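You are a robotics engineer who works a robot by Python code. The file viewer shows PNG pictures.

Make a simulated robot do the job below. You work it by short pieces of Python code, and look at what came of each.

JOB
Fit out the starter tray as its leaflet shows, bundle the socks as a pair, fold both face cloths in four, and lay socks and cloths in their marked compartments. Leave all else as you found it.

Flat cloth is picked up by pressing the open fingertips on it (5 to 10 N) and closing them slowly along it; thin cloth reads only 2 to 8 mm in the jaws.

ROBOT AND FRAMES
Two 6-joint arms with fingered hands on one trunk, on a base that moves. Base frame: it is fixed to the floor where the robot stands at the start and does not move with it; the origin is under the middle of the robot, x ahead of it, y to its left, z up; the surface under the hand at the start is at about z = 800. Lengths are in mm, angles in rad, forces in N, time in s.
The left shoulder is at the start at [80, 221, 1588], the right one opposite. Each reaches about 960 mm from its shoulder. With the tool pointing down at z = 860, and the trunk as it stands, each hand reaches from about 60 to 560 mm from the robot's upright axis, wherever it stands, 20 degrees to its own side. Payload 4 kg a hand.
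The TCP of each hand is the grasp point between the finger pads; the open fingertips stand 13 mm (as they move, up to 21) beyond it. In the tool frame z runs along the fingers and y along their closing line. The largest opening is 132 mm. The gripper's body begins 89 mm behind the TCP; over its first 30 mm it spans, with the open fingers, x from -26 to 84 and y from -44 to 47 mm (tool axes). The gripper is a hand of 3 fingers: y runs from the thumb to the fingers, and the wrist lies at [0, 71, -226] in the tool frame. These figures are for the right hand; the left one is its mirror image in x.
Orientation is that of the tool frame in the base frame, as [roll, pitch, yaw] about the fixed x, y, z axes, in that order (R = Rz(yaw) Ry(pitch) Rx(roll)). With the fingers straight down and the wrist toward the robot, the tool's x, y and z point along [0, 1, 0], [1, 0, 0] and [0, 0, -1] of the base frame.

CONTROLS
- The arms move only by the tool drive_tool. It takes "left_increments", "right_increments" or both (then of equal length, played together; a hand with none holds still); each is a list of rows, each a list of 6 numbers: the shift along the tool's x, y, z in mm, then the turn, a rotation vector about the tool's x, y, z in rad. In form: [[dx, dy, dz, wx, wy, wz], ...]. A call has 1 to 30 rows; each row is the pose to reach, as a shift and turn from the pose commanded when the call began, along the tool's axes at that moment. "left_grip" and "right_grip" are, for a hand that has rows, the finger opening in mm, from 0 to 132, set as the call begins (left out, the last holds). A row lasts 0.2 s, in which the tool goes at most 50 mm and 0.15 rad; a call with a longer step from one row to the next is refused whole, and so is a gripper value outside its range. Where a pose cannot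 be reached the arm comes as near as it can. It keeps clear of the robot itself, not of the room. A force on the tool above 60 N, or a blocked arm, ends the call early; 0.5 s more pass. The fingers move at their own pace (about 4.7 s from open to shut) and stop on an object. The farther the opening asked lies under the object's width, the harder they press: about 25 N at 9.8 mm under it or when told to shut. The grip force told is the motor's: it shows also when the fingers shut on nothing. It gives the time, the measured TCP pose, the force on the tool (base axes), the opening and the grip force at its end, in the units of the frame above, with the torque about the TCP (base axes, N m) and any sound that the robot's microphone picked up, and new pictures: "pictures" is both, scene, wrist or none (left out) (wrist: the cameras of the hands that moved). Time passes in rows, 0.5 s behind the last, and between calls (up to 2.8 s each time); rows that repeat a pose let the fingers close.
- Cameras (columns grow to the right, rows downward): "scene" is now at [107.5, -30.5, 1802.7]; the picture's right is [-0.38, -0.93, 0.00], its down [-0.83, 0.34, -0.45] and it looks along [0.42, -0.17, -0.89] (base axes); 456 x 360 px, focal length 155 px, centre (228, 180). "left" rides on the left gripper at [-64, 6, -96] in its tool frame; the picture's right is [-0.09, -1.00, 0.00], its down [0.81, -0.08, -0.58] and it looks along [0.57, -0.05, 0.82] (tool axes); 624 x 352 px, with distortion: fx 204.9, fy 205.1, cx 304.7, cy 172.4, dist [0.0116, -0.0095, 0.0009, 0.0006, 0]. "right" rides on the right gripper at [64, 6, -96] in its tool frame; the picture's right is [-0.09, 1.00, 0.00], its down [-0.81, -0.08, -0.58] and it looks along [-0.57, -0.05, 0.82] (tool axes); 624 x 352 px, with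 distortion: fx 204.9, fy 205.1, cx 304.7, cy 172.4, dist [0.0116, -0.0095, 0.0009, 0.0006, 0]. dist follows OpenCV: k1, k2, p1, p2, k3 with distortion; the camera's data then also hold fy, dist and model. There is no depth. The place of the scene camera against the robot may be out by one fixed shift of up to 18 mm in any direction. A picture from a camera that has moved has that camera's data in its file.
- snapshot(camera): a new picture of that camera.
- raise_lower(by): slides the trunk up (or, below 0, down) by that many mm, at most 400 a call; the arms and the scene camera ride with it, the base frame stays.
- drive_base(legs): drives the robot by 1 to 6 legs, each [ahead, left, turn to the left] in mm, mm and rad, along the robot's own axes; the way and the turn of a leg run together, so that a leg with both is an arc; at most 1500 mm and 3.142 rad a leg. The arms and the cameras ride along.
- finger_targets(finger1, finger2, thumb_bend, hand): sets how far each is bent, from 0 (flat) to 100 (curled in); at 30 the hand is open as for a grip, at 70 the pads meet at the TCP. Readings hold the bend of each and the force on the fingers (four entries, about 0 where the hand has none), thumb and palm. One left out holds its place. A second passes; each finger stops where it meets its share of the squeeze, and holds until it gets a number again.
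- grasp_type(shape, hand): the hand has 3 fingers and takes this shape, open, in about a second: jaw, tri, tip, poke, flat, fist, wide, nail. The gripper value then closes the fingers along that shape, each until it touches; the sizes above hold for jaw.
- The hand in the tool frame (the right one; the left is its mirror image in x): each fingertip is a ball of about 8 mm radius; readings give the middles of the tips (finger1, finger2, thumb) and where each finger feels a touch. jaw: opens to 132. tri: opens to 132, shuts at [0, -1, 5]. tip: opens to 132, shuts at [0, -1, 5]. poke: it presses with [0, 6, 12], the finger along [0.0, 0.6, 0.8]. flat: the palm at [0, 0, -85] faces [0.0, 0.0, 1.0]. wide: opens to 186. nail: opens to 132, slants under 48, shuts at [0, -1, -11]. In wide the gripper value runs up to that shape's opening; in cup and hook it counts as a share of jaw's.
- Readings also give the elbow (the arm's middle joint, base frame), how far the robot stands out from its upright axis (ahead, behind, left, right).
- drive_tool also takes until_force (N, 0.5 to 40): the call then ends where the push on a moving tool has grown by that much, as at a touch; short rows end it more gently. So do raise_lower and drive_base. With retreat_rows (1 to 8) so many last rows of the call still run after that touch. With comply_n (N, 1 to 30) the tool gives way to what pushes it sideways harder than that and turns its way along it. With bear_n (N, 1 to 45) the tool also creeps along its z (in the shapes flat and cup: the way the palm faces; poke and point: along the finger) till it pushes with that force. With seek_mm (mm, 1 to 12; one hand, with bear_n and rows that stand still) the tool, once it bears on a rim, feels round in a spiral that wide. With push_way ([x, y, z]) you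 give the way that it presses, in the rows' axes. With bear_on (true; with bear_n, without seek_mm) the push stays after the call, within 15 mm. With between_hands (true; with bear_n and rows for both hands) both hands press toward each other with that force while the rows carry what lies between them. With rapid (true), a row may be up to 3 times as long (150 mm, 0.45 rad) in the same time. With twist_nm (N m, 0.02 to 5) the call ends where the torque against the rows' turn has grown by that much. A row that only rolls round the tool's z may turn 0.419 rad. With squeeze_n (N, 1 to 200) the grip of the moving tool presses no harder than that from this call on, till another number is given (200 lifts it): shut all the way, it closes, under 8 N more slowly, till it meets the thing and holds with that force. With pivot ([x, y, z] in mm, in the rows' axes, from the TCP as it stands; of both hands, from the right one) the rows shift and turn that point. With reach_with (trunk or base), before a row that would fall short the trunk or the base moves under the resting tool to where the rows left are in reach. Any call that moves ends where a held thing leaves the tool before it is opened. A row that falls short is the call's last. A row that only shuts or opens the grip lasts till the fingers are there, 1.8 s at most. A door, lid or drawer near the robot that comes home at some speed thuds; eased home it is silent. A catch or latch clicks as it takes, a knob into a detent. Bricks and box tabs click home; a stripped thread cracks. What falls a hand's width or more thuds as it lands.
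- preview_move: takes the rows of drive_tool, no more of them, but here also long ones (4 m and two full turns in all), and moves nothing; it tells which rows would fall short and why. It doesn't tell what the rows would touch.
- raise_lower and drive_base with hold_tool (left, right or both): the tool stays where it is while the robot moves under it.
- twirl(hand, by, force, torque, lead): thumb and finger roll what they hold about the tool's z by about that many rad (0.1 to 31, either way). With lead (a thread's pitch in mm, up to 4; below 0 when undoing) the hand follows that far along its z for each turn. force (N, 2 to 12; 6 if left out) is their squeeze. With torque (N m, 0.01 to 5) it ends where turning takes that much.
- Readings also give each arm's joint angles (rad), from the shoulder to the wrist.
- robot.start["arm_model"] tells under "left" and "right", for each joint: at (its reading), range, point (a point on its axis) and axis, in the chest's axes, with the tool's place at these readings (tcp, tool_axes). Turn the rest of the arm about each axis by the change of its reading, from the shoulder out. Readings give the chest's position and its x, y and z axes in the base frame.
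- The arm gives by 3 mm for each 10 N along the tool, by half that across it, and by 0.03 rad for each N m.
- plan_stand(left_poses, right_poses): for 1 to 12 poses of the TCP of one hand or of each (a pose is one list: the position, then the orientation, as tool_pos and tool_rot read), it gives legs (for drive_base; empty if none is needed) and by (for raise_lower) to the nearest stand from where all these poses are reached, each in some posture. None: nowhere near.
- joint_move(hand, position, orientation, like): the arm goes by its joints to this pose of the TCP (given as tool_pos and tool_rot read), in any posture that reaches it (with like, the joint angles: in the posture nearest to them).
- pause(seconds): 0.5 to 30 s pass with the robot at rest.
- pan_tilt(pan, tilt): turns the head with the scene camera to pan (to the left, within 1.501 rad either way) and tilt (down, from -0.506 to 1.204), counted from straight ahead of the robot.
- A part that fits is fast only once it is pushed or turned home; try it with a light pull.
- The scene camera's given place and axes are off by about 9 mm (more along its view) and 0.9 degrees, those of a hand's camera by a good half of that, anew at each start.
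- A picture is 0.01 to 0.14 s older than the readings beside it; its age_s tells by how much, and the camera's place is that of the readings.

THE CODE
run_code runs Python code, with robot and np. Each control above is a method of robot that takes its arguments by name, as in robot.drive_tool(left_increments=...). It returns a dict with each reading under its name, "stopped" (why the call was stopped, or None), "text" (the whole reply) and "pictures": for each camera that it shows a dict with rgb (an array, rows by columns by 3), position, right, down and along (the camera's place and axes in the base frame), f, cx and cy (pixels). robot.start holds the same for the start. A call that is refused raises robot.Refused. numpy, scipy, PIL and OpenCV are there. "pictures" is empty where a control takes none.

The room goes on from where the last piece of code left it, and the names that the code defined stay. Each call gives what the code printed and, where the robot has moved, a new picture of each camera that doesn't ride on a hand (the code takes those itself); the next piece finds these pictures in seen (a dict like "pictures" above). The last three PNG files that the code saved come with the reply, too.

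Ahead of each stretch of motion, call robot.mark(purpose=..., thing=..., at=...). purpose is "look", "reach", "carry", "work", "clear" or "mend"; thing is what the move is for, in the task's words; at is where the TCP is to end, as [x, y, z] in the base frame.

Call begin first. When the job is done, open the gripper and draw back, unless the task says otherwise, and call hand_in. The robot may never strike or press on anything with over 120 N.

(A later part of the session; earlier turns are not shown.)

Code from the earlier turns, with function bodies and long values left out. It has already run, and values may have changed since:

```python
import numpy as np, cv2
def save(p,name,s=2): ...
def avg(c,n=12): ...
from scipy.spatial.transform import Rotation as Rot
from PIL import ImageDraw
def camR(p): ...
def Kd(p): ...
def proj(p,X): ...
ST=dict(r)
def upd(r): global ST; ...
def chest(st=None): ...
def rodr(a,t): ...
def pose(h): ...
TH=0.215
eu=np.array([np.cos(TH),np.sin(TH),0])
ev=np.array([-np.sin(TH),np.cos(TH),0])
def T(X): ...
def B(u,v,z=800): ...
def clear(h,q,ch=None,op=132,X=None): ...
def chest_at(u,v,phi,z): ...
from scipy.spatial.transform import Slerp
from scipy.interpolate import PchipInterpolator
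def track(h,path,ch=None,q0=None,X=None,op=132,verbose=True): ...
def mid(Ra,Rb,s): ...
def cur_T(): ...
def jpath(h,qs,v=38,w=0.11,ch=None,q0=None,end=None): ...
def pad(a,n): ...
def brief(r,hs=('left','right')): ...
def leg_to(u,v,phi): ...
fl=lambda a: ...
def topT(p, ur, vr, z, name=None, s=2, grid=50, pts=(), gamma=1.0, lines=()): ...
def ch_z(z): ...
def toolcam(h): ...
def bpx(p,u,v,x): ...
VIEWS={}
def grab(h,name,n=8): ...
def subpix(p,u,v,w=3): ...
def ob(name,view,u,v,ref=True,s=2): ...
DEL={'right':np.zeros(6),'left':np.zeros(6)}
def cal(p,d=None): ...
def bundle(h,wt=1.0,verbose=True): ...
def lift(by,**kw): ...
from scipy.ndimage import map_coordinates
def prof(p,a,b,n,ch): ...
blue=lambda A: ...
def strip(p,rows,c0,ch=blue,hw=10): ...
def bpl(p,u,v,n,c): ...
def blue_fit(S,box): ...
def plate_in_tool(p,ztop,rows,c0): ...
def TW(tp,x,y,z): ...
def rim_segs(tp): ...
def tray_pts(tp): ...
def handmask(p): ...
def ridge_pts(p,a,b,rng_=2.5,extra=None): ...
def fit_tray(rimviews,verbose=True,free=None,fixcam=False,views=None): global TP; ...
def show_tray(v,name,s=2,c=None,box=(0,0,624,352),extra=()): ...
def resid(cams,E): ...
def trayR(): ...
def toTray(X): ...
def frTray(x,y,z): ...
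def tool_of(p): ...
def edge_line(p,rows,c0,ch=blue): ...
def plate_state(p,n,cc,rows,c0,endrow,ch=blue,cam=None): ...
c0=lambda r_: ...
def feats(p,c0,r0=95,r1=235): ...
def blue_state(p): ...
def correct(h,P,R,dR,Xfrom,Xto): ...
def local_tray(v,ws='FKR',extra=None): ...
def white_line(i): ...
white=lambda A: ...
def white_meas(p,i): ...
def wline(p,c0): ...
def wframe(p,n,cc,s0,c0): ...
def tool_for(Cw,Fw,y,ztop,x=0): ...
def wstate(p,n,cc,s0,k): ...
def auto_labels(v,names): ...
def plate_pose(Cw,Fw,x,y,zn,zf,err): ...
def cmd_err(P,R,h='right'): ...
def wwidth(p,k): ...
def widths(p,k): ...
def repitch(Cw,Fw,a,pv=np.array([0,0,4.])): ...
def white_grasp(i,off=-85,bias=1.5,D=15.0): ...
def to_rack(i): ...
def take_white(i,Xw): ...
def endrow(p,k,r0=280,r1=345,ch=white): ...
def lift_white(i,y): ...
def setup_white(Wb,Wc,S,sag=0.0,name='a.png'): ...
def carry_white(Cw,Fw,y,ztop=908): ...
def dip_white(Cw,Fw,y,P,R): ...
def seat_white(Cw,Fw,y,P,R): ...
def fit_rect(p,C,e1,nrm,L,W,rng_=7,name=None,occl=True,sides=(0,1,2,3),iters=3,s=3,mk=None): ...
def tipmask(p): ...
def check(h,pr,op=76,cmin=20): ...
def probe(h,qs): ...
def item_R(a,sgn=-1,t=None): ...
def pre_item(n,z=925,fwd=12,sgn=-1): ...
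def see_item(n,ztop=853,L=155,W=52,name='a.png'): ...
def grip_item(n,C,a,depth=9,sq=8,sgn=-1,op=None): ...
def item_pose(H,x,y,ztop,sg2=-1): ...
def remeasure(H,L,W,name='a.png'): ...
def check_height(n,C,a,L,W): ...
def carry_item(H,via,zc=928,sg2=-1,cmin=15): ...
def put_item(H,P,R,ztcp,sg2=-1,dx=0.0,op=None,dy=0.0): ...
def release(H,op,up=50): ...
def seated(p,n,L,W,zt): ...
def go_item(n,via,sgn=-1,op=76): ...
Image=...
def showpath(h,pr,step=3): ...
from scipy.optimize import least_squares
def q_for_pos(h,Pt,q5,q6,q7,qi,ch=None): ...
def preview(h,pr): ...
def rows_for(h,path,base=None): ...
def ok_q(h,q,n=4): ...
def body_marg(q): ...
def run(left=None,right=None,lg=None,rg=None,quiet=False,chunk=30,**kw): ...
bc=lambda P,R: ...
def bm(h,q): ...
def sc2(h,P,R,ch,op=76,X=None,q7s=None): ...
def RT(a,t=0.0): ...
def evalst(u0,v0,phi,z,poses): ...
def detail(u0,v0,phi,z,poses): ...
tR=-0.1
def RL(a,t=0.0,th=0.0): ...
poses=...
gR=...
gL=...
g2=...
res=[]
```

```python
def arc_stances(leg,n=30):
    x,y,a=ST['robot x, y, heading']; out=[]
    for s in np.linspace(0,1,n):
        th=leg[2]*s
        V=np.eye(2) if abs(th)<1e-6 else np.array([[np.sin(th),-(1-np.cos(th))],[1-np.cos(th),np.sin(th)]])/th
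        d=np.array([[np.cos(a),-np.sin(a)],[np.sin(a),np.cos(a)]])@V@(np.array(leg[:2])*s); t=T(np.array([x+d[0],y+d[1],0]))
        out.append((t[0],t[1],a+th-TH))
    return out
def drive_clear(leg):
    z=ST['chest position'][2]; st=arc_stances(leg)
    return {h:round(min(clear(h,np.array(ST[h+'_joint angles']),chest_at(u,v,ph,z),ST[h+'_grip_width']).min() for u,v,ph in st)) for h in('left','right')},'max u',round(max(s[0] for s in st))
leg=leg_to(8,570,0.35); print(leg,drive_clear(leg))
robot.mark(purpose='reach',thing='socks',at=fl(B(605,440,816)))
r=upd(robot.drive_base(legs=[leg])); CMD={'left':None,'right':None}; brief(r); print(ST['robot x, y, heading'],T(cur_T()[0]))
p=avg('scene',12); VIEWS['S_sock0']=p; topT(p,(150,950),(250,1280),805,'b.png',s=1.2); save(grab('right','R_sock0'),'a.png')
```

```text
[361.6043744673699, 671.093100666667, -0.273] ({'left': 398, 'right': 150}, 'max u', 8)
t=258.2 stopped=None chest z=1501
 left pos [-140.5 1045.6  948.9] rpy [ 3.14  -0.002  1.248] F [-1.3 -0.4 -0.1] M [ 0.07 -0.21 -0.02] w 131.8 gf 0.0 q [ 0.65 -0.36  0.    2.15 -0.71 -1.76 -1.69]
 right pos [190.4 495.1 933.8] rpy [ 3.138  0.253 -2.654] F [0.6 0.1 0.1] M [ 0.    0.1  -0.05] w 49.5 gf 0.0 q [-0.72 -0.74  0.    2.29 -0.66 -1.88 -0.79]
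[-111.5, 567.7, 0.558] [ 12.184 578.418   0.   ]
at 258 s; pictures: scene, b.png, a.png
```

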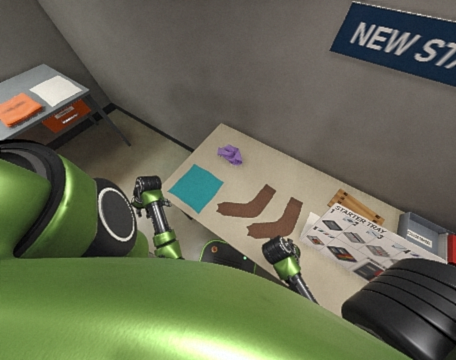

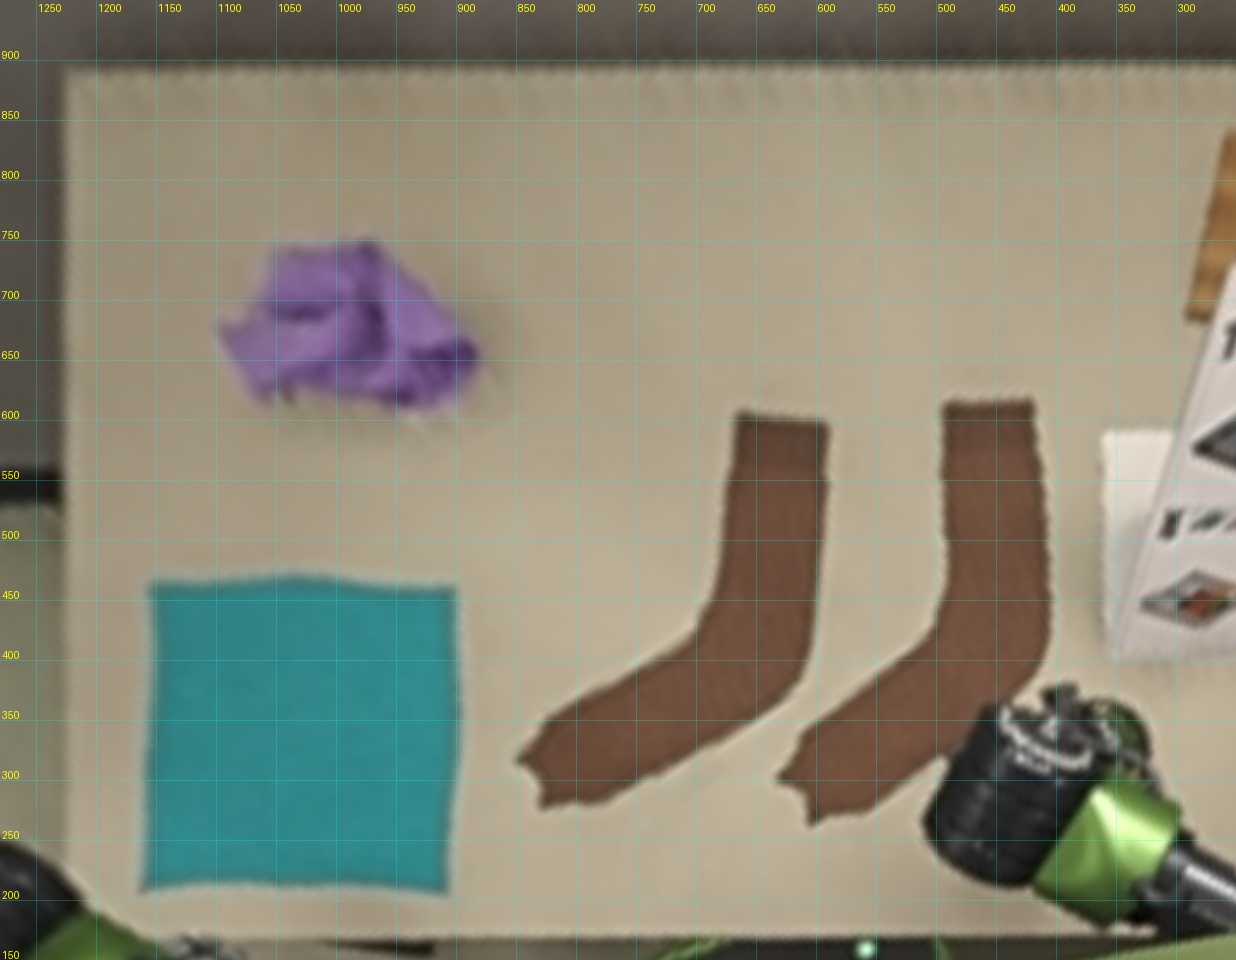

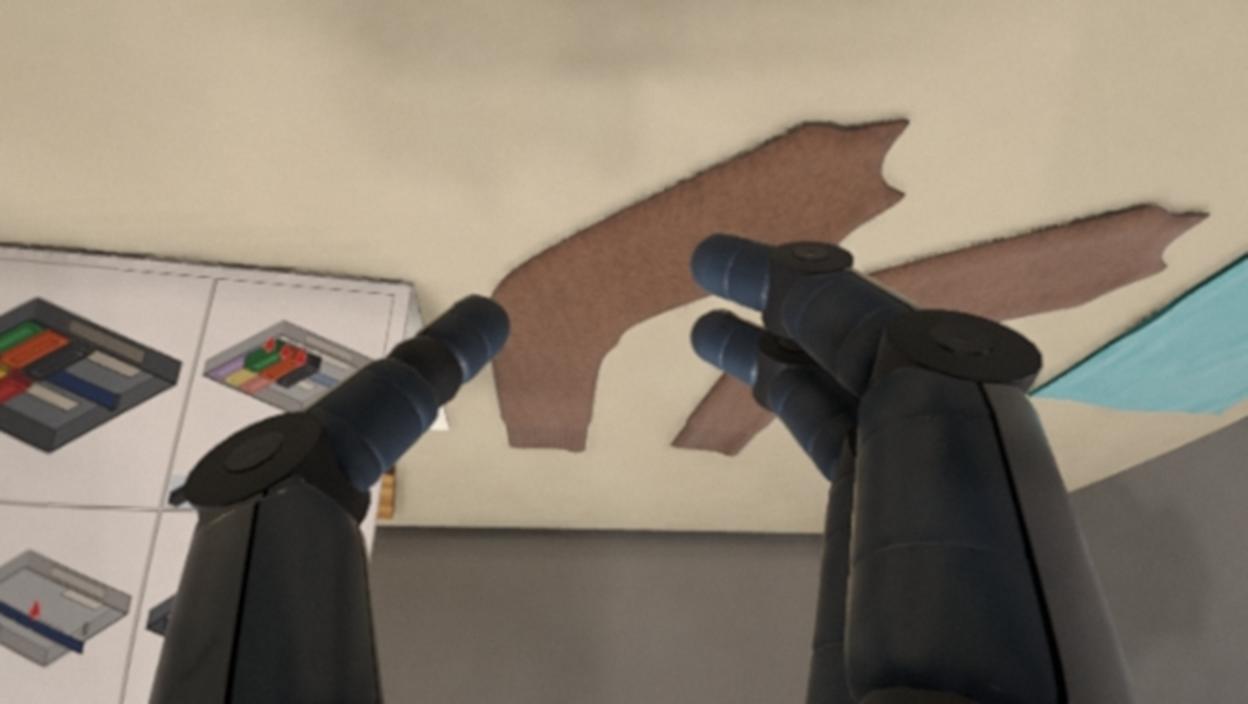

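```python
def cur(h): return CMD.get(h) or pose(h)
def sync(wps,v=38,w=0.11,ease=True,start=None,nmin=1):
    hs=list(wps); S={h:(start or {}).get(h) or cur(h) for h in hs}
    Ps={h:np.array([S[h][0]]+[np.array(a[0],float) for a in wps[h]]) for h in hs}; Rs={h:[S[h][1]]+[a[1] for a in wps[h]] for h in hs}
    m=len(wps[hs[0]]); vs=np.broadcast_to(v,(m,))
    seg=[max(max(np.linalg.norm(Ps[h][i+1]-Ps[h][i])/vs[i],Rot.from_matrix(Rs[h][i].T@Rs[h][i+1]).magnitude()/w,1e-3) for h in hs) for i in range(m)]
    t=np.r_[0,np.cumsum(seg)]; n=max(nmin,int(np.ceil(t[-1])))
    while True:
        if ease and n>=3:
            wts=np.ones(n+1); wts[0]=0.55; wts[-1]=0.45; s=np.cumsum(wts)/wts.sum()*t[-1]
        else: s=np.arange(1,n+1)/n*t[-1]
        s=np.minimum(s,t[-1]); out={}; d=0
        for h in hs:
            PP=PchipInterpolator(t,Ps[h])(s) if m>1 else Ps[h][0]+np.outer(s/t[-1],Ps[h][1]-Ps[h][0])
            RR=Slerp(t,Rot.from_matrix(Rs[h]))(s).as_matrix(); out[h]=list(zip(PP,RR)); d=max(d,np.linalg.norm(np.diff(np.vstack([S[h][0],PP]),axis=0),axis=1).max())
        if d<=48: return out
        n+=1
def chk(paths,op=50,cmin=25,verbose=True):
    ok=True
    for h,pr in paths.items():
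        w=track(h,pr,op=op,verbose=verbose)
        if not w: ok=False; continue
        b=min(bm(h,q) for q in w['qs']); ok&=w['clear']>cmin
        if verbose: print('   body',round(b,2),'q6min',round(min(q[5] for q in w['qs']),2),'q4min',round(min(q[3] for q in w['qs']),2))
    n=max(len(p) for p in paths.values()); idx=np.unique(np.linspace(0,n-1,min(n,30)).round().astype(int))
    t=robot.preview_move(**{h+'_increments':rows_for(h,[pad(list(pr),n)[i] for i in idx]) for h,pr in paths.items()})['text']
    bad='short' in t
    if bad: print(t[:700])
    return ok and not bad
def U(u,v,z): return B(u,v,z)
Rr=RT(1.68,-0.15); Rl=RT(1.85,-0.05); Lc=cur('left'); Rc=cur('right')
ps=sync({'right':[(U(480,450,915),mid(Rc[1],Rr,0.6)),(U(600,440,872),Rr)],'left':[(U(260,800,930),mid(Lc[1],Rl,0.6)),(U(312,582,880),Rl)]},v=42)
if chk(ps):
    robot.mark(purpose='reach',thing='sock (cuff and toe)',at=fl(U(605,440,816)))
    r=run(**ps,lg=38,rg=38)
    pr_=grab('right','R_cuffA'); pl_=grab('left','L_toeA'); save(pr_,'a.png'); save(pl_,'b.png')
```

```text
right 23 rows {'clear': 41.51, 'marg': 0.17, 'jump': 0.09} end q [ 0.07  0.1   0.    1.47 -0.71 -1.57 -1.35]
   body 0.13 q6min -1.84 q4min 1.47
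left row 2 unreachable [ -90. 1014.  948.]
left hand would fall short: row 3, 4, 5, 6, 7, 8, 9, 10, 11, 12, 13, 14, 15, 16, 17, 18, 19, 20, 21, 22, 23 (row 3: joint 5 at its end (1 is at the shoulder); short by 13.0 mm and 0.052 rad; another posture of the arm reaches the last pose; with reach_with the robot looks for a place from which the rows are in reach)
left fingertips at the last pose, as now bent (base frame): [[156.0, 707.0, 876.0], [135.0, 696.0, 875.0], [216.0, 570.0, 876.0]]
right fingertips at the last pose, as now bent (base frame): [[471.0, 585.0, 866.0], [493.0, 594.0, 868.0], [503.0, 526.0, 869.0]]
at 258 s; pictures: scene
```

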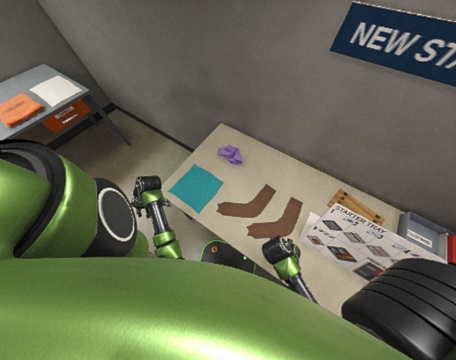

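```python
ql0=np.array(ST['left_joint angles']); qle=sc2('left',U(312,582,880),Rl,chest())[1]; print(qle.round(2))
qa=q_for_pos('left',U(235,940,940),-0.25,-1.88,-0.4,ql0); qb=q_for_pos('left',U(310,760,925),0.45,-1.7,1.0,ql0); print(qa.round(2),qb.round(2))
pl=jpath('left',[qa,qb,qle],v=42,w=0.14); showpath('left',pl,3); print(len(pl))
n=len(pl); prr=sync({'right':[(U(480,455,915),mid(Rc[1],Rr,0.6)),(U(600,442,868),Rr)]},v=42,nmin=min(n-1,20))['right']
ps={'left':pl,'right':prr}; ok=chk(ps,op=60); print(ok)
rw=np.array(rows_for('left',pl[:30])); print(np.linalg.norm(np.diff(rw[:,3:],axis=0),axis=1).max())
```

```text
[-0.88 -0.17  0.    1.79  0.48 -1.1   2.27]
[ 0.09 -0.47  0.    2.21 -0.25 -1.88 -0.4 ] [-0.42 -0.36  0.    2.09  0.45 -1.7   1.  ]
0 [  96. 1044.  948.] tipz 933.0 zaxis [ 0.04  0.03 -1.  ]
3 [ 161. 1003.  941.] tipz 918.0 zaxis [ 0.22  0.15 -0.96]
6 [212. 962. 939.] tipz 909.0 zaxis [ 0.35  0.24 -0.91]
9 [256. 917. 940.] tipz 904.0 zaxis [ 0.44  0.29 -0.85]
12 [294. 849. 938.] tipz 900.0 zaxis [ 0.49  0.25 -0.84]
15 [311. 782. 931.] tipz 900.0 zaxis [ 0.44  0.19 -0.88]
18 [309. 740. 917.] tipz 891.0 zaxis [ 0.29  0.22 -0.93]
21 [312. 683. 898.] tipz 877.0 zaxis [ 0.15  0.2  -0.97]
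24 [313. 597. 882.] tipz 867.0 zaxis [ 0.05  0.06 -1.  ]
25 [312. 582. 880.] tipz 867.0 zaxis [ 0.04  0.02 -1.  ]
26
left 26 rows {'clear': 215.01, 'marg': 0.13, 'jump': 0.16} end q [-0.88 -0.17  0.    1.79  0.48 -1.1   2.26]
   body -0.01 q6min -1.88 q4min 1.79
right 21 rows {'clear': 45.71, 'marg': 0.17, 'jump': 0.09} end q [ 0.06  0.1   0.    1.46 -0.71 -1.56 -1.34]
   body 0.14 q6min -1.84 q4min 1.46
left hand would fall short: row 3, 4, 5, 6, 7, 8, 9, 10, 11, 12, 13, 14, 15, 16, 17, 18, 19, 20, 21, 22, 23, 24, 25, 26 (row 3: the arm would meet the robot's body; short by 14.0 mm and 0.052 rad; another posture of the arm reaches the last pose; with reach_with the robot looks for a place from which the rows are in reach)
left fingertips at the last pose, as now bent (base frame): [[156.0, 707.0, 876.0], [135.0, 696.0, 875.0], [216.0, 571.0, 876.0]]
right fingertips at the last pose, as now bent (base frame): [[471.0, 587.0, 862.0], [493.0, 596.0, 864.0], [503.0, 528.0, 864.0]]
False
0.1439594026318632
at 258 s; pictures: scene
```

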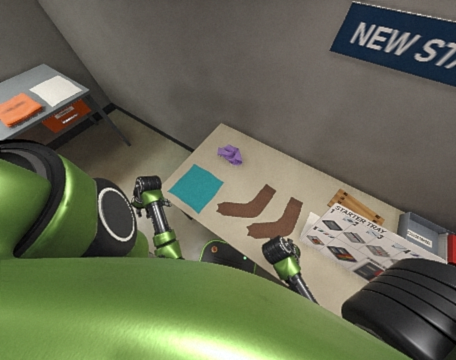

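```python
MIR=np.array([1,1,1,1,-1,1,-1.])
qa=q_for_pos('left',U(275,960,940),-0.25,-1.88,-0.4,ql0); qb=q_for_pos('left',U(325,770,925),0.45,-1.7,1.0,ql0); print(qa.round(2),qb.round(2))
pl=jpath('left',[qa,qb,qle],v=42,w=0.14); print(len(pl))
ps={'left':pl,'right':prr}; ok=chk(ps,op=60); print(ok)
if ok:
    robot.mark(purpose='reach',thing='sock (cuff and toe)',at=fl(U(605,440,816)))
    r=run(**ps,lg=38,rg=38)
    pr_=grab('right','R_cuffA'); pl_=grab('left','L_toeA'); save(pr_,'a.png'); save(pl_,'b.png')
```

```text
[ 0.09 -0.36  0.    2.13 -0.25 -1.88 -0.4 ] [-0.38 -0.33  0.    2.06  0.45 -1.7   1.  ]
26
left 26 rows {'clear': 215.01, 'marg': 0.13, 'jump': 0.16} end q [-0.88 -0.17  0.    1.79  0.48 -1.1   2.26]
   body 0.03 q6min -1.88 q4min 1.79
right 21 rows {'clear': 45.71, 'marg': 0.17, 'jump': 0.09} end q [ 0.06  0.1   0.    1.46 -0.71 -1.56 -1.34]
   body 0.14 q6min -1.84 q4min 1.46
True
t=264.6 stopped=None chest z=1501
 left pos [180.7 636.6 880.1] rpy [-3.138  0.049 -2.653] F [-0.9  0.6 -0.8] M [-0.11 -0.17  0.02] w 37.1 gf 0.1 q [-0.89 -0.18  0.    1.81  0.48 -1.1   2.27]
 right pos [491.8 560.3 867.8] rpy [-3.14   0.15  -2.817] F [0.5 0.4 0.6] M [-0.03  0.09 -0.04] w 39.0 gf 0.1 q [ 0.06  0.08  0.    1.48 -0.71 -1.57 -1.34]
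 >> left joints allow a turn about the tool's z of: [1.396, -0.524] | right joints allow a turn about the tool's z of: [0.873, -1.396]
at 265 s; pictures: scene, a.png, b.png
```

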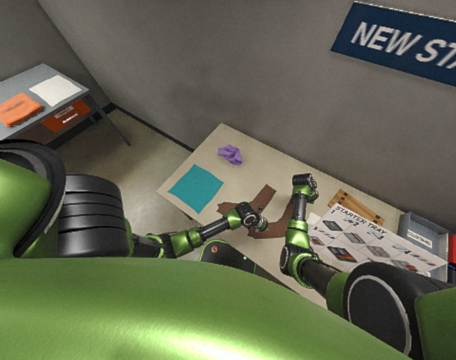

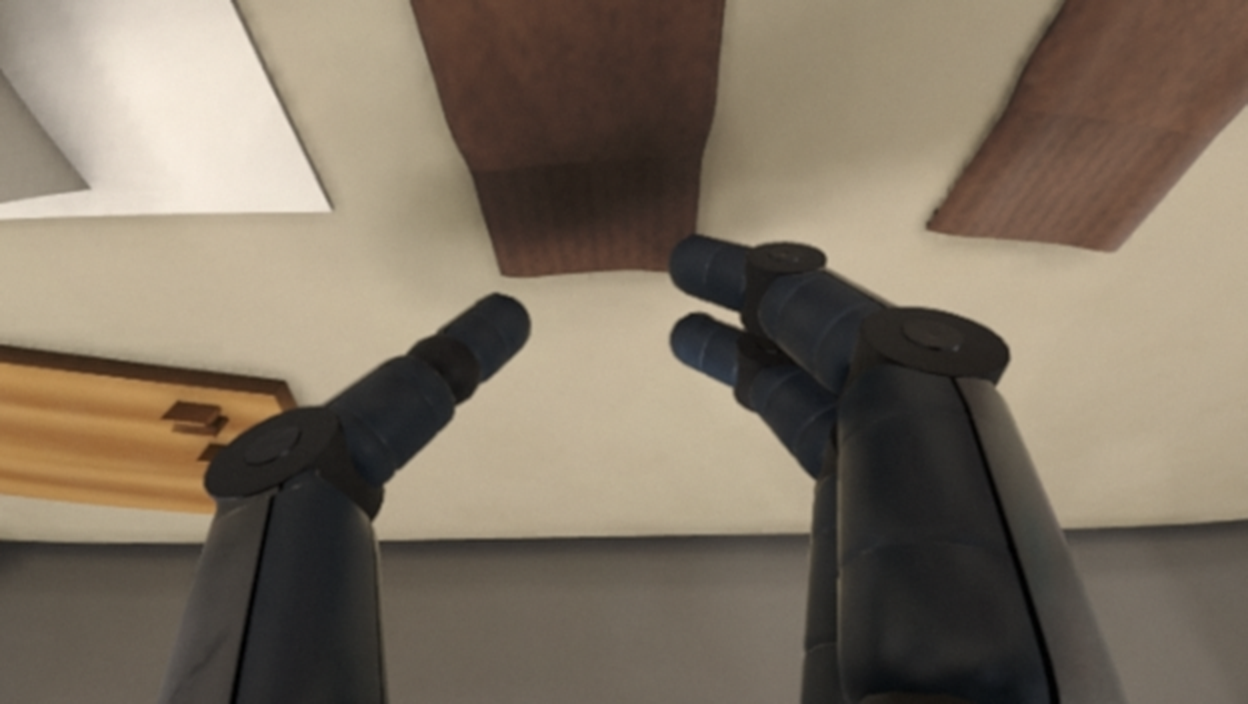

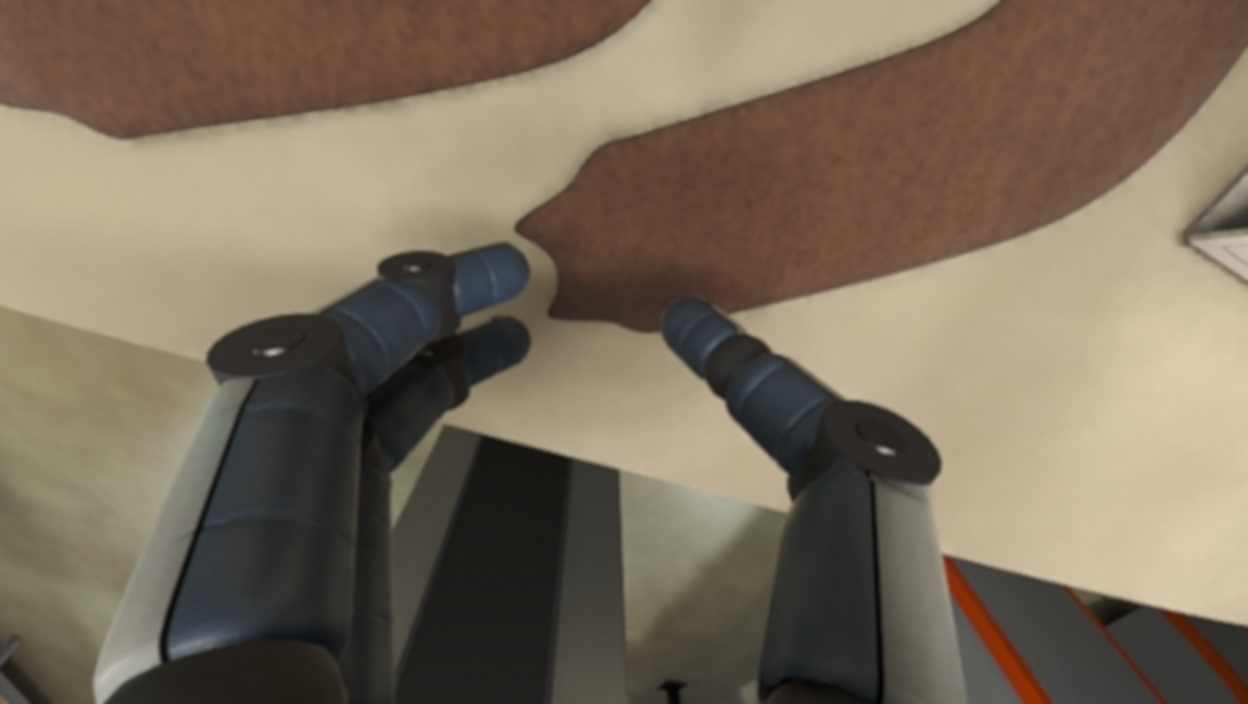

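```python
from scipy.spatial import cKDTree
from skimage import measure
```

```text
Traceback (most recent call last):
  File "code144", line 2, in <module>
    from skimage import measure
ModuleNotFoundError: No module named 'skimage'
at 265 s; pictures: none, as the robot has not moved
```

```python
from scipy.spatial import cKDTree
def cmask(p,kind):
    a=cv2.GaussianBlur(p['rgb'].astype(np.float32),(0,0),0.5)+4; R_,G_,B_=a[...,0],a[...,1],a[...,2]
    if kind=='sock': return ((R_/G_>1.22)&(R_/G_<1.9)&(R_<175)&(G_/B_<1.5))
    if kind=='teal': return (G_/R_>1.18)&(B_/R_>1.18)&(G_/B_>0.88)&(G_>45)
    if kind=='purple': return (B_/G_>1.2)&(R_/G_>1.05)
def outline(p,kind,z=805,cam=None,minarea=150):
    """edge pixels (refined along the normal) of the cloth, not at the fingers"""
    m=cmask(p,kind).astype(np.uint8); m=cv2.morphologyEx(m,cv2.MORPH_OPEN,np.ones((2,2),np.uint8)); 
    A=cv2.GaussianBlur(p['rgb'].astype(np.float32),(0,0),0.6); Y=A.mean(2); Hh,Ww=m.shape
    tm=tipmask(p) if p.get('h') in('left','right') else np.zeros_like(m)
    cs,_=cv2.findContours(m,cv2.RETR_EXTERNAL,cv2.CHAIN_APPROX_NONE); out=[]
    for c in cs:
        if cv2.contourArea(c)<minarea: continue
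        c=c[:,0].astype(float)+.5; t=np.roll(c,-3,0)-np.roll(c,3,0); n=np.c_[-t[:,1],t[:,0]]; n/=np.linalg.norm(n,axis=1)[:,None]+1e-9
        if cv2.pointPolygonTest(c.astype(np.float32),tuple(c[len(c)//2]+2*n[len(c)//2]),False)>0: n=-n
        ds=np.arange(-3,3.51,0.25)
        for x,d in zip(c,n):
            if not(4<x[0]<Ww-4 and 4<x[1]<Hh-4) or tm[int(x[1]),int(x[0])]: continue
            q=x+ds[:,None]*d; y=map_coordinates(Y,[q[:,1]-.5,q[:,0]-.5],order=1)
            if y[-1]-y[0]<18: continue
            k=np.argmax(y>(y[0]+y[-1])/2); 
            if k==0: continue
            f=((y[0]+y[-1])/2-y[k-1])/(y[k]-y[k-1]); out.append(x+(ds[k-1]+0.25*f)*d)
    return np.array(out)
def to_plane(c,uv,z=805):
    K,d=Kd(c); xy=cv2.undistortPoints(np.asarray(uv,float).reshape(-1,1,2),K,np.array(d,float)).reshape(-1,2)
    r=np.c_[xy,np.ones(len(xy))]@camR(c).T; t=(z-c['position'][2])/r[:,2]; X=c['position']+t[:,None]*r
    return np.c_[X@eu,X@ev]
print(T(B(100,200,805)), (B(100,200,805)@eu, B(100,200,805)@ev))
DEL['scene']=np.zeros(6)
for k in ('S_sock0','S_left1'): VIEWS[k]['h']='scene'
OL={k:outline(VIEWS[k],'sock') for k in('sock_far','R_sock0','R_cuffA','L_toeA','S_sock0')}
def plot_pts(sets,ur,vr,name,s=2):
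    I=Image.new('RGB',(int((vr[1]-vr[0])*s),int((ur[1]-ur[0])*s)),'white'); D=ImageDraw.Draw(I)
    for x in np.arange(np.ceil(ur[0]/50)*50,ur[1],50): D.line([(0,(ur[1]-x)*s),(I.width,(ur[1]-x)*s)],fill=(220,220,220)); D.text((2,(ur[1]-x)*s-11),'%d'%x,fill='black')
    for y in np.arange(np.ceil(vr[0]/50)*50,vr[1],50): D.line([((vr[1]-y)*s,0),((vr[1]-y)*s,I.height)],fill=(220,220,220)); D.text(((vr[1]-y)*s+2,2),'%d'%y,fill='black')
    for X,col in sets:
        for u,v in X: c=(vr[1]-v)*s; r=(ur[1]-u)*s; D.ellipse([c-1,r-1,c+1,r+1],fill=col)
    I.save(name)
plot_pts([(to_plane(cal(VIEWS[k]),OL[k]),c) for k,c in zip(OL,('red','orange','magenta','blue','green'))],(240,660),(370,870),'a.png',2.4)
```

```text
[100. 200. 805.] (np.float64(99.99999999999999), np.float64(199.99999999999997))
at 265 s; pictures: a.png
```

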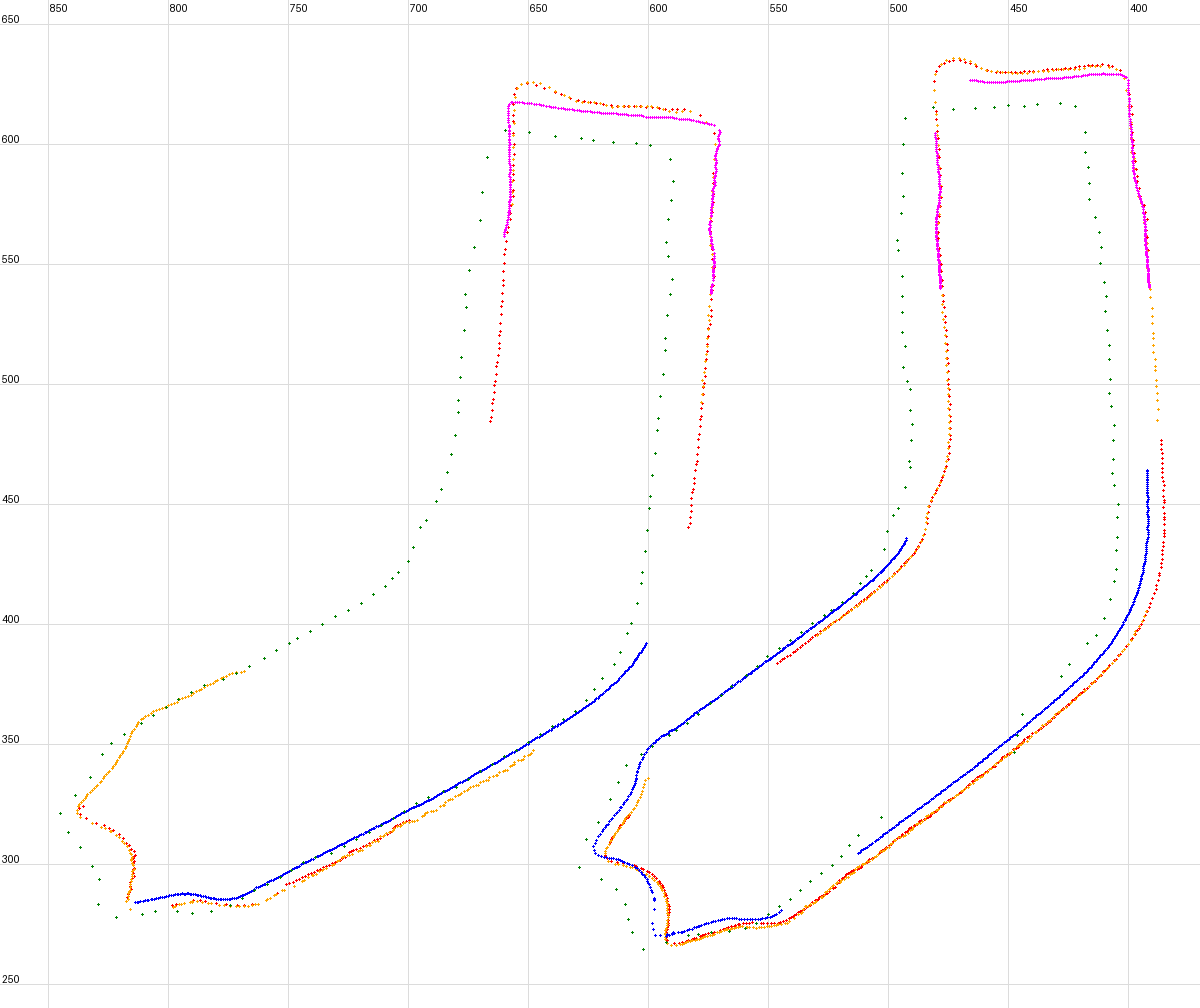

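```python
ZS=806.0
REF=np.vstack([to_plane(cal(VIEWS[k]),OL[k],ZS) for k in('sock_far','R_sock0','R_cuffA')]); 
near=to_plane(cal(VIEWS['R_cuffA']),OL['R_cuffA'],ZS); REF=np.vstack([REF[REF[:,0]<600],near]); kd=cKDTree(REF)
def nrm_of(REF,kd):
    N=[]
    for x in REF:
        q=REF[kd.query_ball_point(x,6)]; 
        N.append(np.linalg.svd(q-q.mean(0))[2][-1] if len(q)>2 else [0,0])
    return np.array(N)
NR=nrm_of(REF,kd)
tcr=toolcam('right'); tcr['h']='right'; print('right tips',proj(cal(tcr),VIEWS['R_cuffA']['tips'])*2)
tcl=toolcam('left'); tcl['h']='left'; tipsL=VIEWS['L_toeA']['tips']; print('left tips',tipsL,proj(cal(tcl),tipsL)*2)
def icp_cam(k,d0,sig,extra=None,gate=(25,10,6,5),sd=1.0):
    p=VIEWS[k]; d=np.array(d0,float)
    for g in gate:
        X=to_plane(cal(p,d),OL[k],ZS); ds,j=kd.query(X); ok=ds<g
        def f(x):
            dd=np.r_[x[:3],x[3:]/200]; Y=to_plane(cal(p,dd),OL[k][ok],ZS)
            o=[((Y-REF[j[ok]])*NR[j[ok]]).sum(1)/sd/np.sqrt(ok.sum()/30),x[:3]/sig[0],x[3:]/200/sig[1]]
            if extra: o.append(extra(dd))
            return np.concatenate(o)
        x=least_squares(f,np.r_[d[:3],d[3:]*200],loss='soft_l1').x; d=np.r_[x[:3],x[3:]/200]
    X=to_plane(cal(p,d),OL[k],ZS); ds,j=kd.query(X); ok=ds<5; print(k,d.round(4),'rms',np.sqrt((((X-REF[j])*NR[j]).sum(1)[ok]**2).mean()).round(2),ok.sum())
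    return d
obsL=np.array([[502,270],[503,342],[687,322]])/2; pt=proj(cal(tcl),tipsL); order=[int(np.argmin(np.linalg.norm(pt-o_,axis=1))) for o_ in obsL]
dL=icp_cam('L_toeA',np.zeros(6),(3.5,0.007),extra=lambda d:((proj(cal(tcl,d),tipsL[order])-obsL)/1.2).ravel()); print((proj(cal(tcl,dL),tipsL[order])-obsL).round(1))
DEL['left']=dL
DEL['scene']=icp_cam('S_sock0',np.zeros(6),(12,0.012),gate=(30,15,9,7),sd=2)
plot_pts([(to_plane(cal(VIEWS[k]),OL[k],ZS),c) for k,c in zip(OL,('red','orange','magenta','blue','green'))],(240,660),(370,870),'a.png',2.4)
topT(cal(VIEWS['S_sock0']),(150,950),(250,1280),803,'b.png',s=1.2);
```

```text
right tips [[696.858 266.057]
 [694.662 340.113]
 [500.72  326.192]]
left tips [[-12.3  27.4   4.9]
 [ 11.5  26.5   5.6]
 [  0.4 -28.6   3.5]] [[513.478 279.918]
 [520.147 349.254]
 [706.009 337.014]]
L_toeA [ 3.908  2.786 -0.034 -0.01   0.006 -0.004] rms 0.44 741
[[-2.7 -2.6]
 [ 0.9 -3.2]
 [ 1.6  0.9]]
S_sock0 [  8.502   5.398 -14.928   0.003   0.005  -0.005] rms 1.55 201
at 265 s; pictures: a.png, b.png
```

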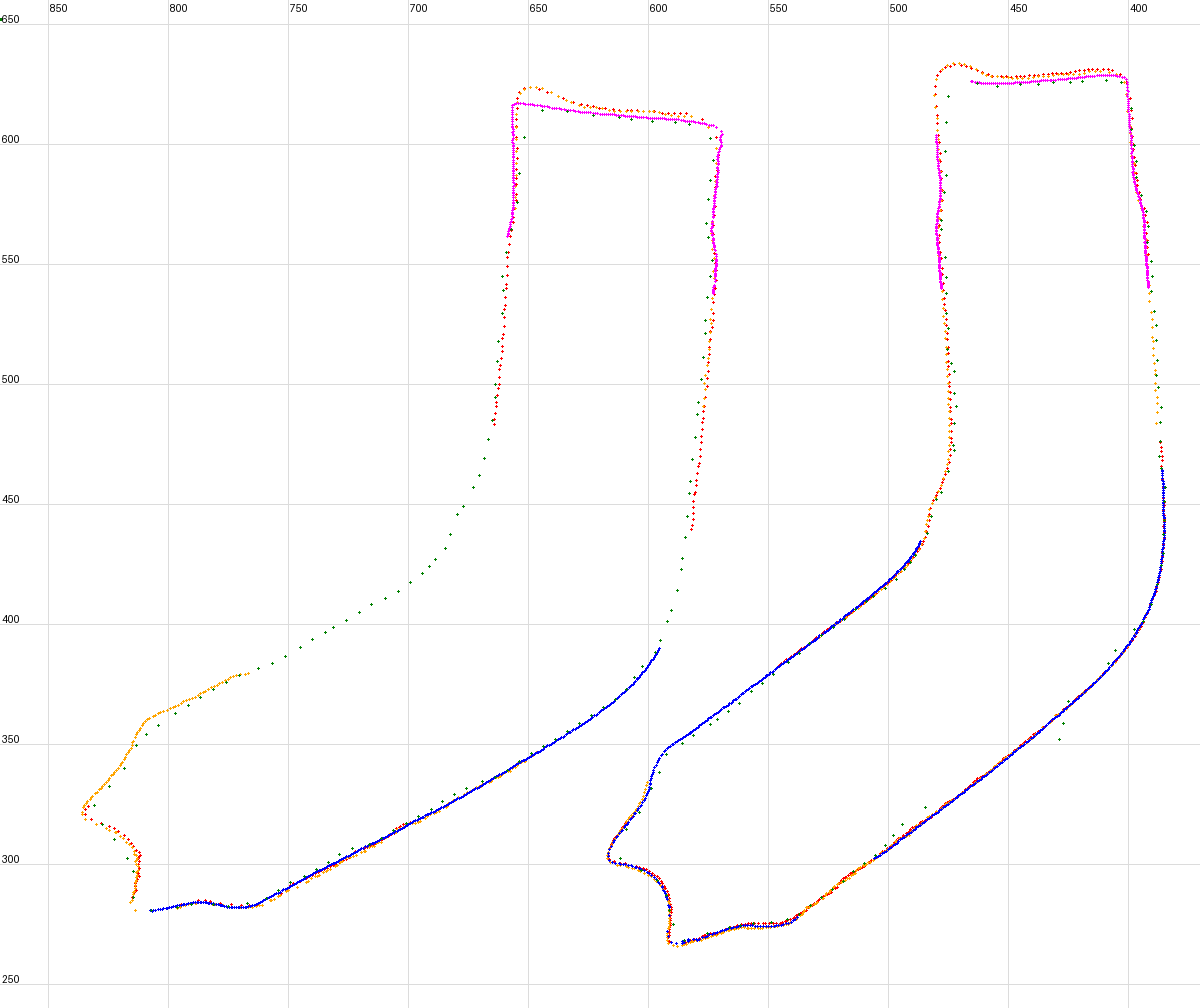

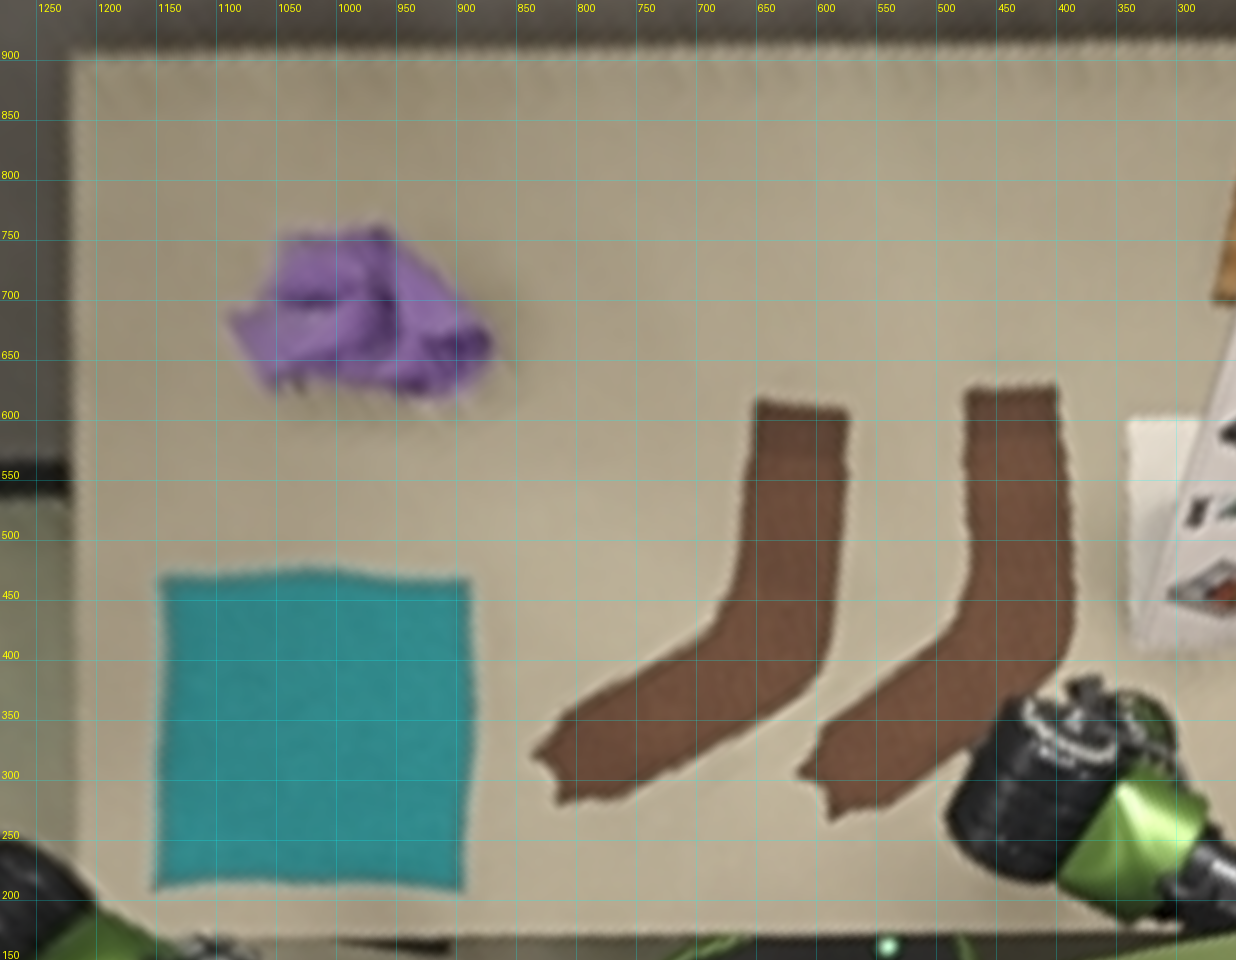

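```python
ALL=np.vstack([to_plane(cal(VIEWS[k]),OL[k],ZS) for k in OL])
isA=lambda X:(X[:,1]<np.interp(X[:,0],[250,320,345,380,430,650],[660,640,615,575,530,530]))
SA,SB=ALL[isA(ALL)],ALL[~isA(ALL)]; kb=cKDTree(SB)
def rig(x,X): c,s=np.cos(x[2]),np.sin(x[2]); return (X-[450,480])@np.array([[c,s],[-s,c]])+[450,480]+x[:2]
xAB=least_squares(lambda x:kb.query(rig(x,SA[::4]))[0],[-5,195,-0.13],loss='soft_l1').x; print(xAB,np.median(kb.query(rig(xAB,SA))[0]))
G1=np.array([598,439.5]); G2=np.array([320,557.]); print(rig(xAB,np.array([G1,G2])))
Rr=RT(1.60,-0.05); Rl=RT(1.9,0.0)
ps=sync({'right':[(U(*G1,840),Rr),(U(*G1,822.5),Rr)],'left':[(U(*G2,845),Rl),(U(*G2,822.5),Rl)]},v=[24,14])
assert chk(ps,op=40)
def still(hs,n=1): return {h:[cur(h)]*n for h in hs}
def fb(hs=('left','right')):
    for h in hs: print(' ',h,'T',T(pose(h)[0]).round(1),'w',ST[h+'_grip_width'],'gf',ST[h+'_grasp_force'],'F',ST[h+'_force'],'ff',ST[h+'_finger forces'],'tips',ST[h+'_fingertips'])
r=run(**ps,quiet=True); fb()
r=run(**still(('left','right'),4),bear_n=7,quiet=True); fb(); print(r['stopped'],r['time'])
save(grab('right','R_press'),'a.png'); save(grab('left','L_press'),'b.png')
```

```text
[ -5.609 198.264  -0.153] 1.0723063720248613
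[[584.479 615.658]
 [327.66  774.196]]
right 5 rows {'clear': 67.45, 'marg': 0.42, 'jump': 0.09} end q [ 0.08  0.19  0.    1.21 -0.69 -1.56 -1.26]
   body 0.91 q6min -1.59 q4min 1.21
left 5 rows {'clear': 186.16, 'marg': 0.68, 'jump': 0.09} end q [-0.92 -0.08  0.    1.54  0.51 -0.94  2.28]
   body 0.71 q6min -1.07 q4min 1.54
  left T [319.8 558.6 822.7] w 37.1 gf 0.0 F [-0.2, 0.2, 0.1] ff [0.1, 0.0, 0.0, 0.0, 0.0, 0.0] tips [[-12.3, 27.4, 4.9], [11.5, 26.5, 5.6], [0.4, -28.6, 3.5]]
  right T [598.2 440.2 822.8] w 39.0 gf 0.1 F [-0.2, -0.1, 0.5] ff [0.1, 0.0, 0.0, 0.0, 0.0, 0.0] tips [[11.8, 26.8, 5.0], [-11.8, 26.6, 5.3], [0.2, -27.9, 3.4]]
  left T [319.7 558.  816.1] w 37.8 gf 0.0 F [-1.3, 1.1, 9.3] ff [0.0, 0.0, 0.0, 0.0, 0.0, 0.1] tips [[-12.3, 27.4, 4.9], [11.5, 26.5, 5.6], [0.2, -27.4, 4.0]]
  right T [598.2 440.4 815.3] w 39.4 gf 0.0 F [0.2, 0.4, 4.5] ff [0.0, 0.0, 0.0, 0.0, 0.0, 0.0] tips [[11.8, 26.8, 5.0], [-11.8, 26.6, 5.3], [0.2, -27.9, 3.4]]
None 267.4
at 267 s; pictures: scene, a.png, b.png
```

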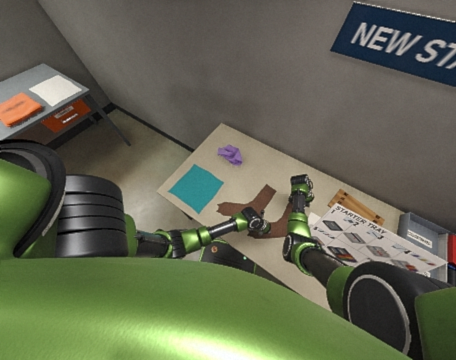

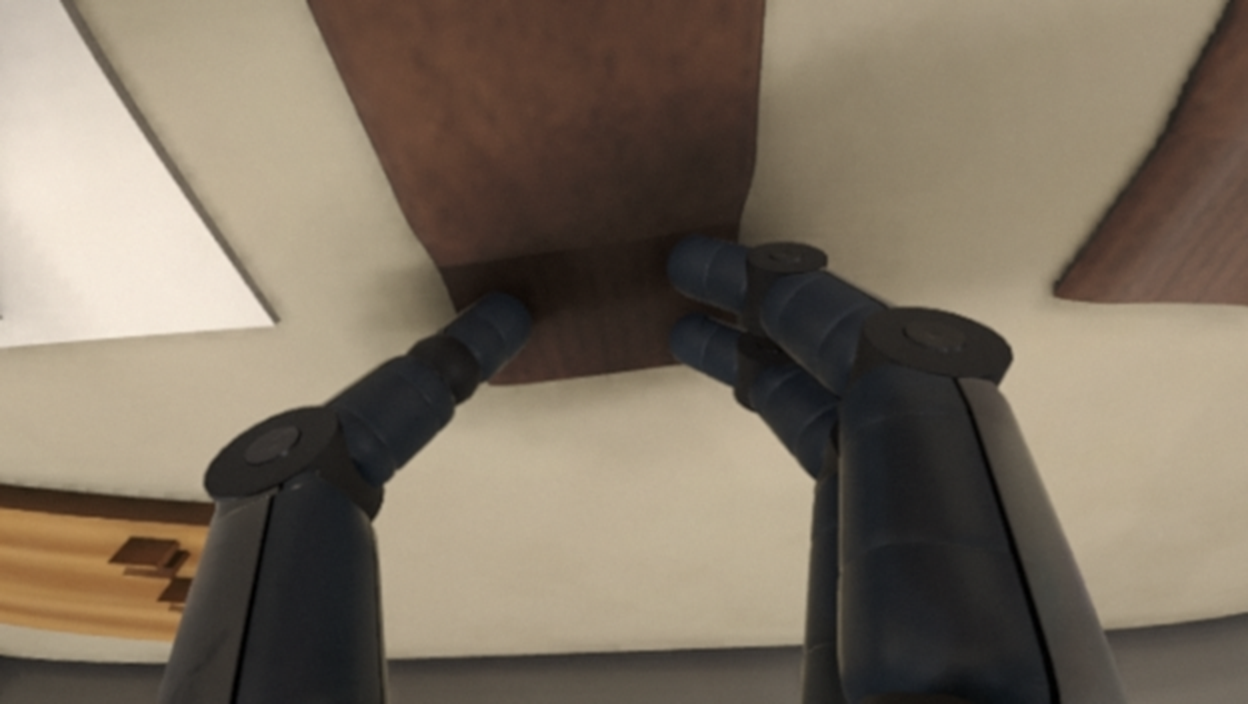

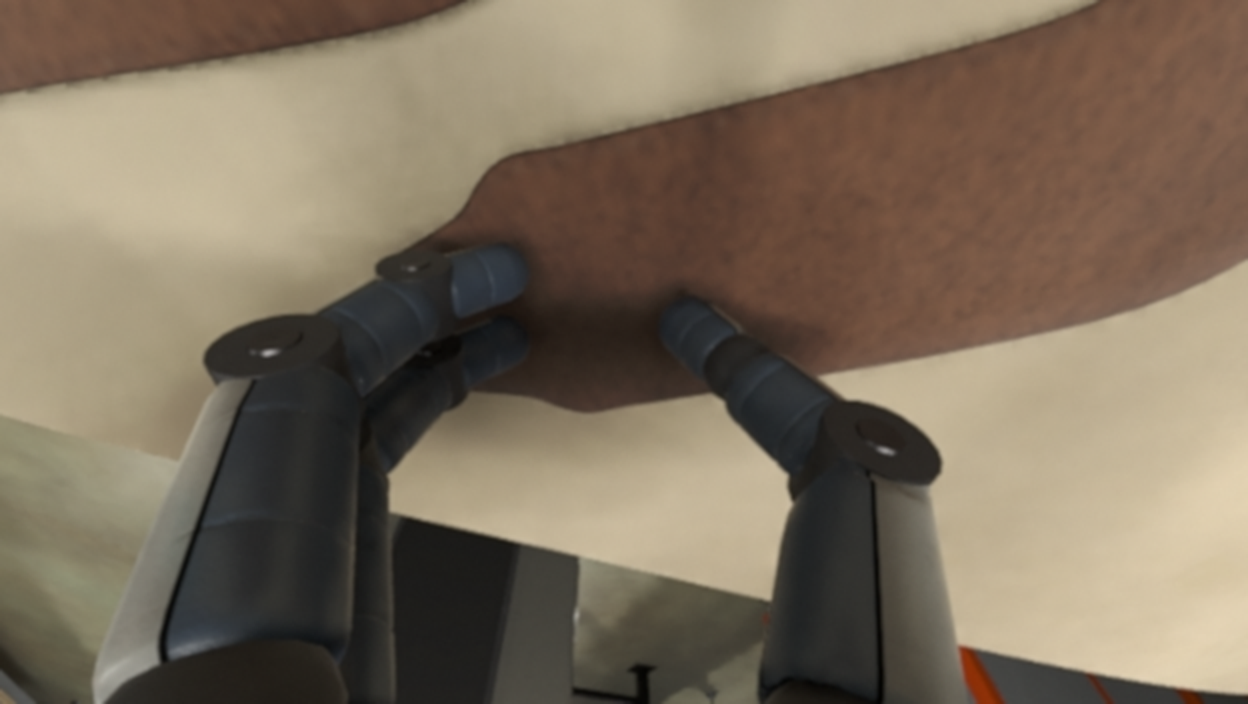

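```python
r=run(**still(('left','right'),9),lg=0,rg=0,bear_n=7,squeeze_n=20,quiet=True); fb(); print(r['stopped'],r['time']); brief(r)
save(grab('right','R_pinch'),'a.png'); save(grab('left','L_pinch'),'b.png')
```

```text
left T [319.5 558.9 814.2] w 5.5 gf 19.9 F [-1.4, 3.6, 8.0] ff [0.1, 0.0, 0.1, 0.0, 0.1, 0.2] tips [[-12.6, 10.3, 1.9], [12.6, 3.0, 3.9], [0.1, -2.4, -0.8]]
  right T [598.3 441.  813.5] w 7.8 gf 20.0 F [-1.3, -0.3, 8.1] ff [0.1, 0.0, 0.0, 0.1, 0.0, 0.0] tips [[12.0, 15.7, 2.2], [-11.6, 11.1, 4.3], [-0.2, 0.3, -0.5]]
None 272.4
t=272.4 stopped=None chest z=1501
 left pos [192.9 614.2 814.2] rpy [-3.14   0.    -2.601] F [-1.4  3.6  8. ] M [-0.03 -0.03 -0.02] w 5.5 gf 19.9 q [-0.92 -0.09  0.    1.52  0.52 -0.92  2.27]
 right pos [490.4 558.5 813.5] rpy [-3.14   0.049 -2.895] F [-1.3 -0.3  8.1] M [ 0.14  0.04 -0.01] w 7.8 gf 20.0 q [ 0.08  0.19  0.    1.19 -0.69 -1.54 -1.24]
 >> left joints allow a turn about the tool's z of: [2.094, -0.349] | right joints allow a turn about the tool's z of: [4.538, -1.571]
at 272 s; pictures: scene, a.png, b.png
```

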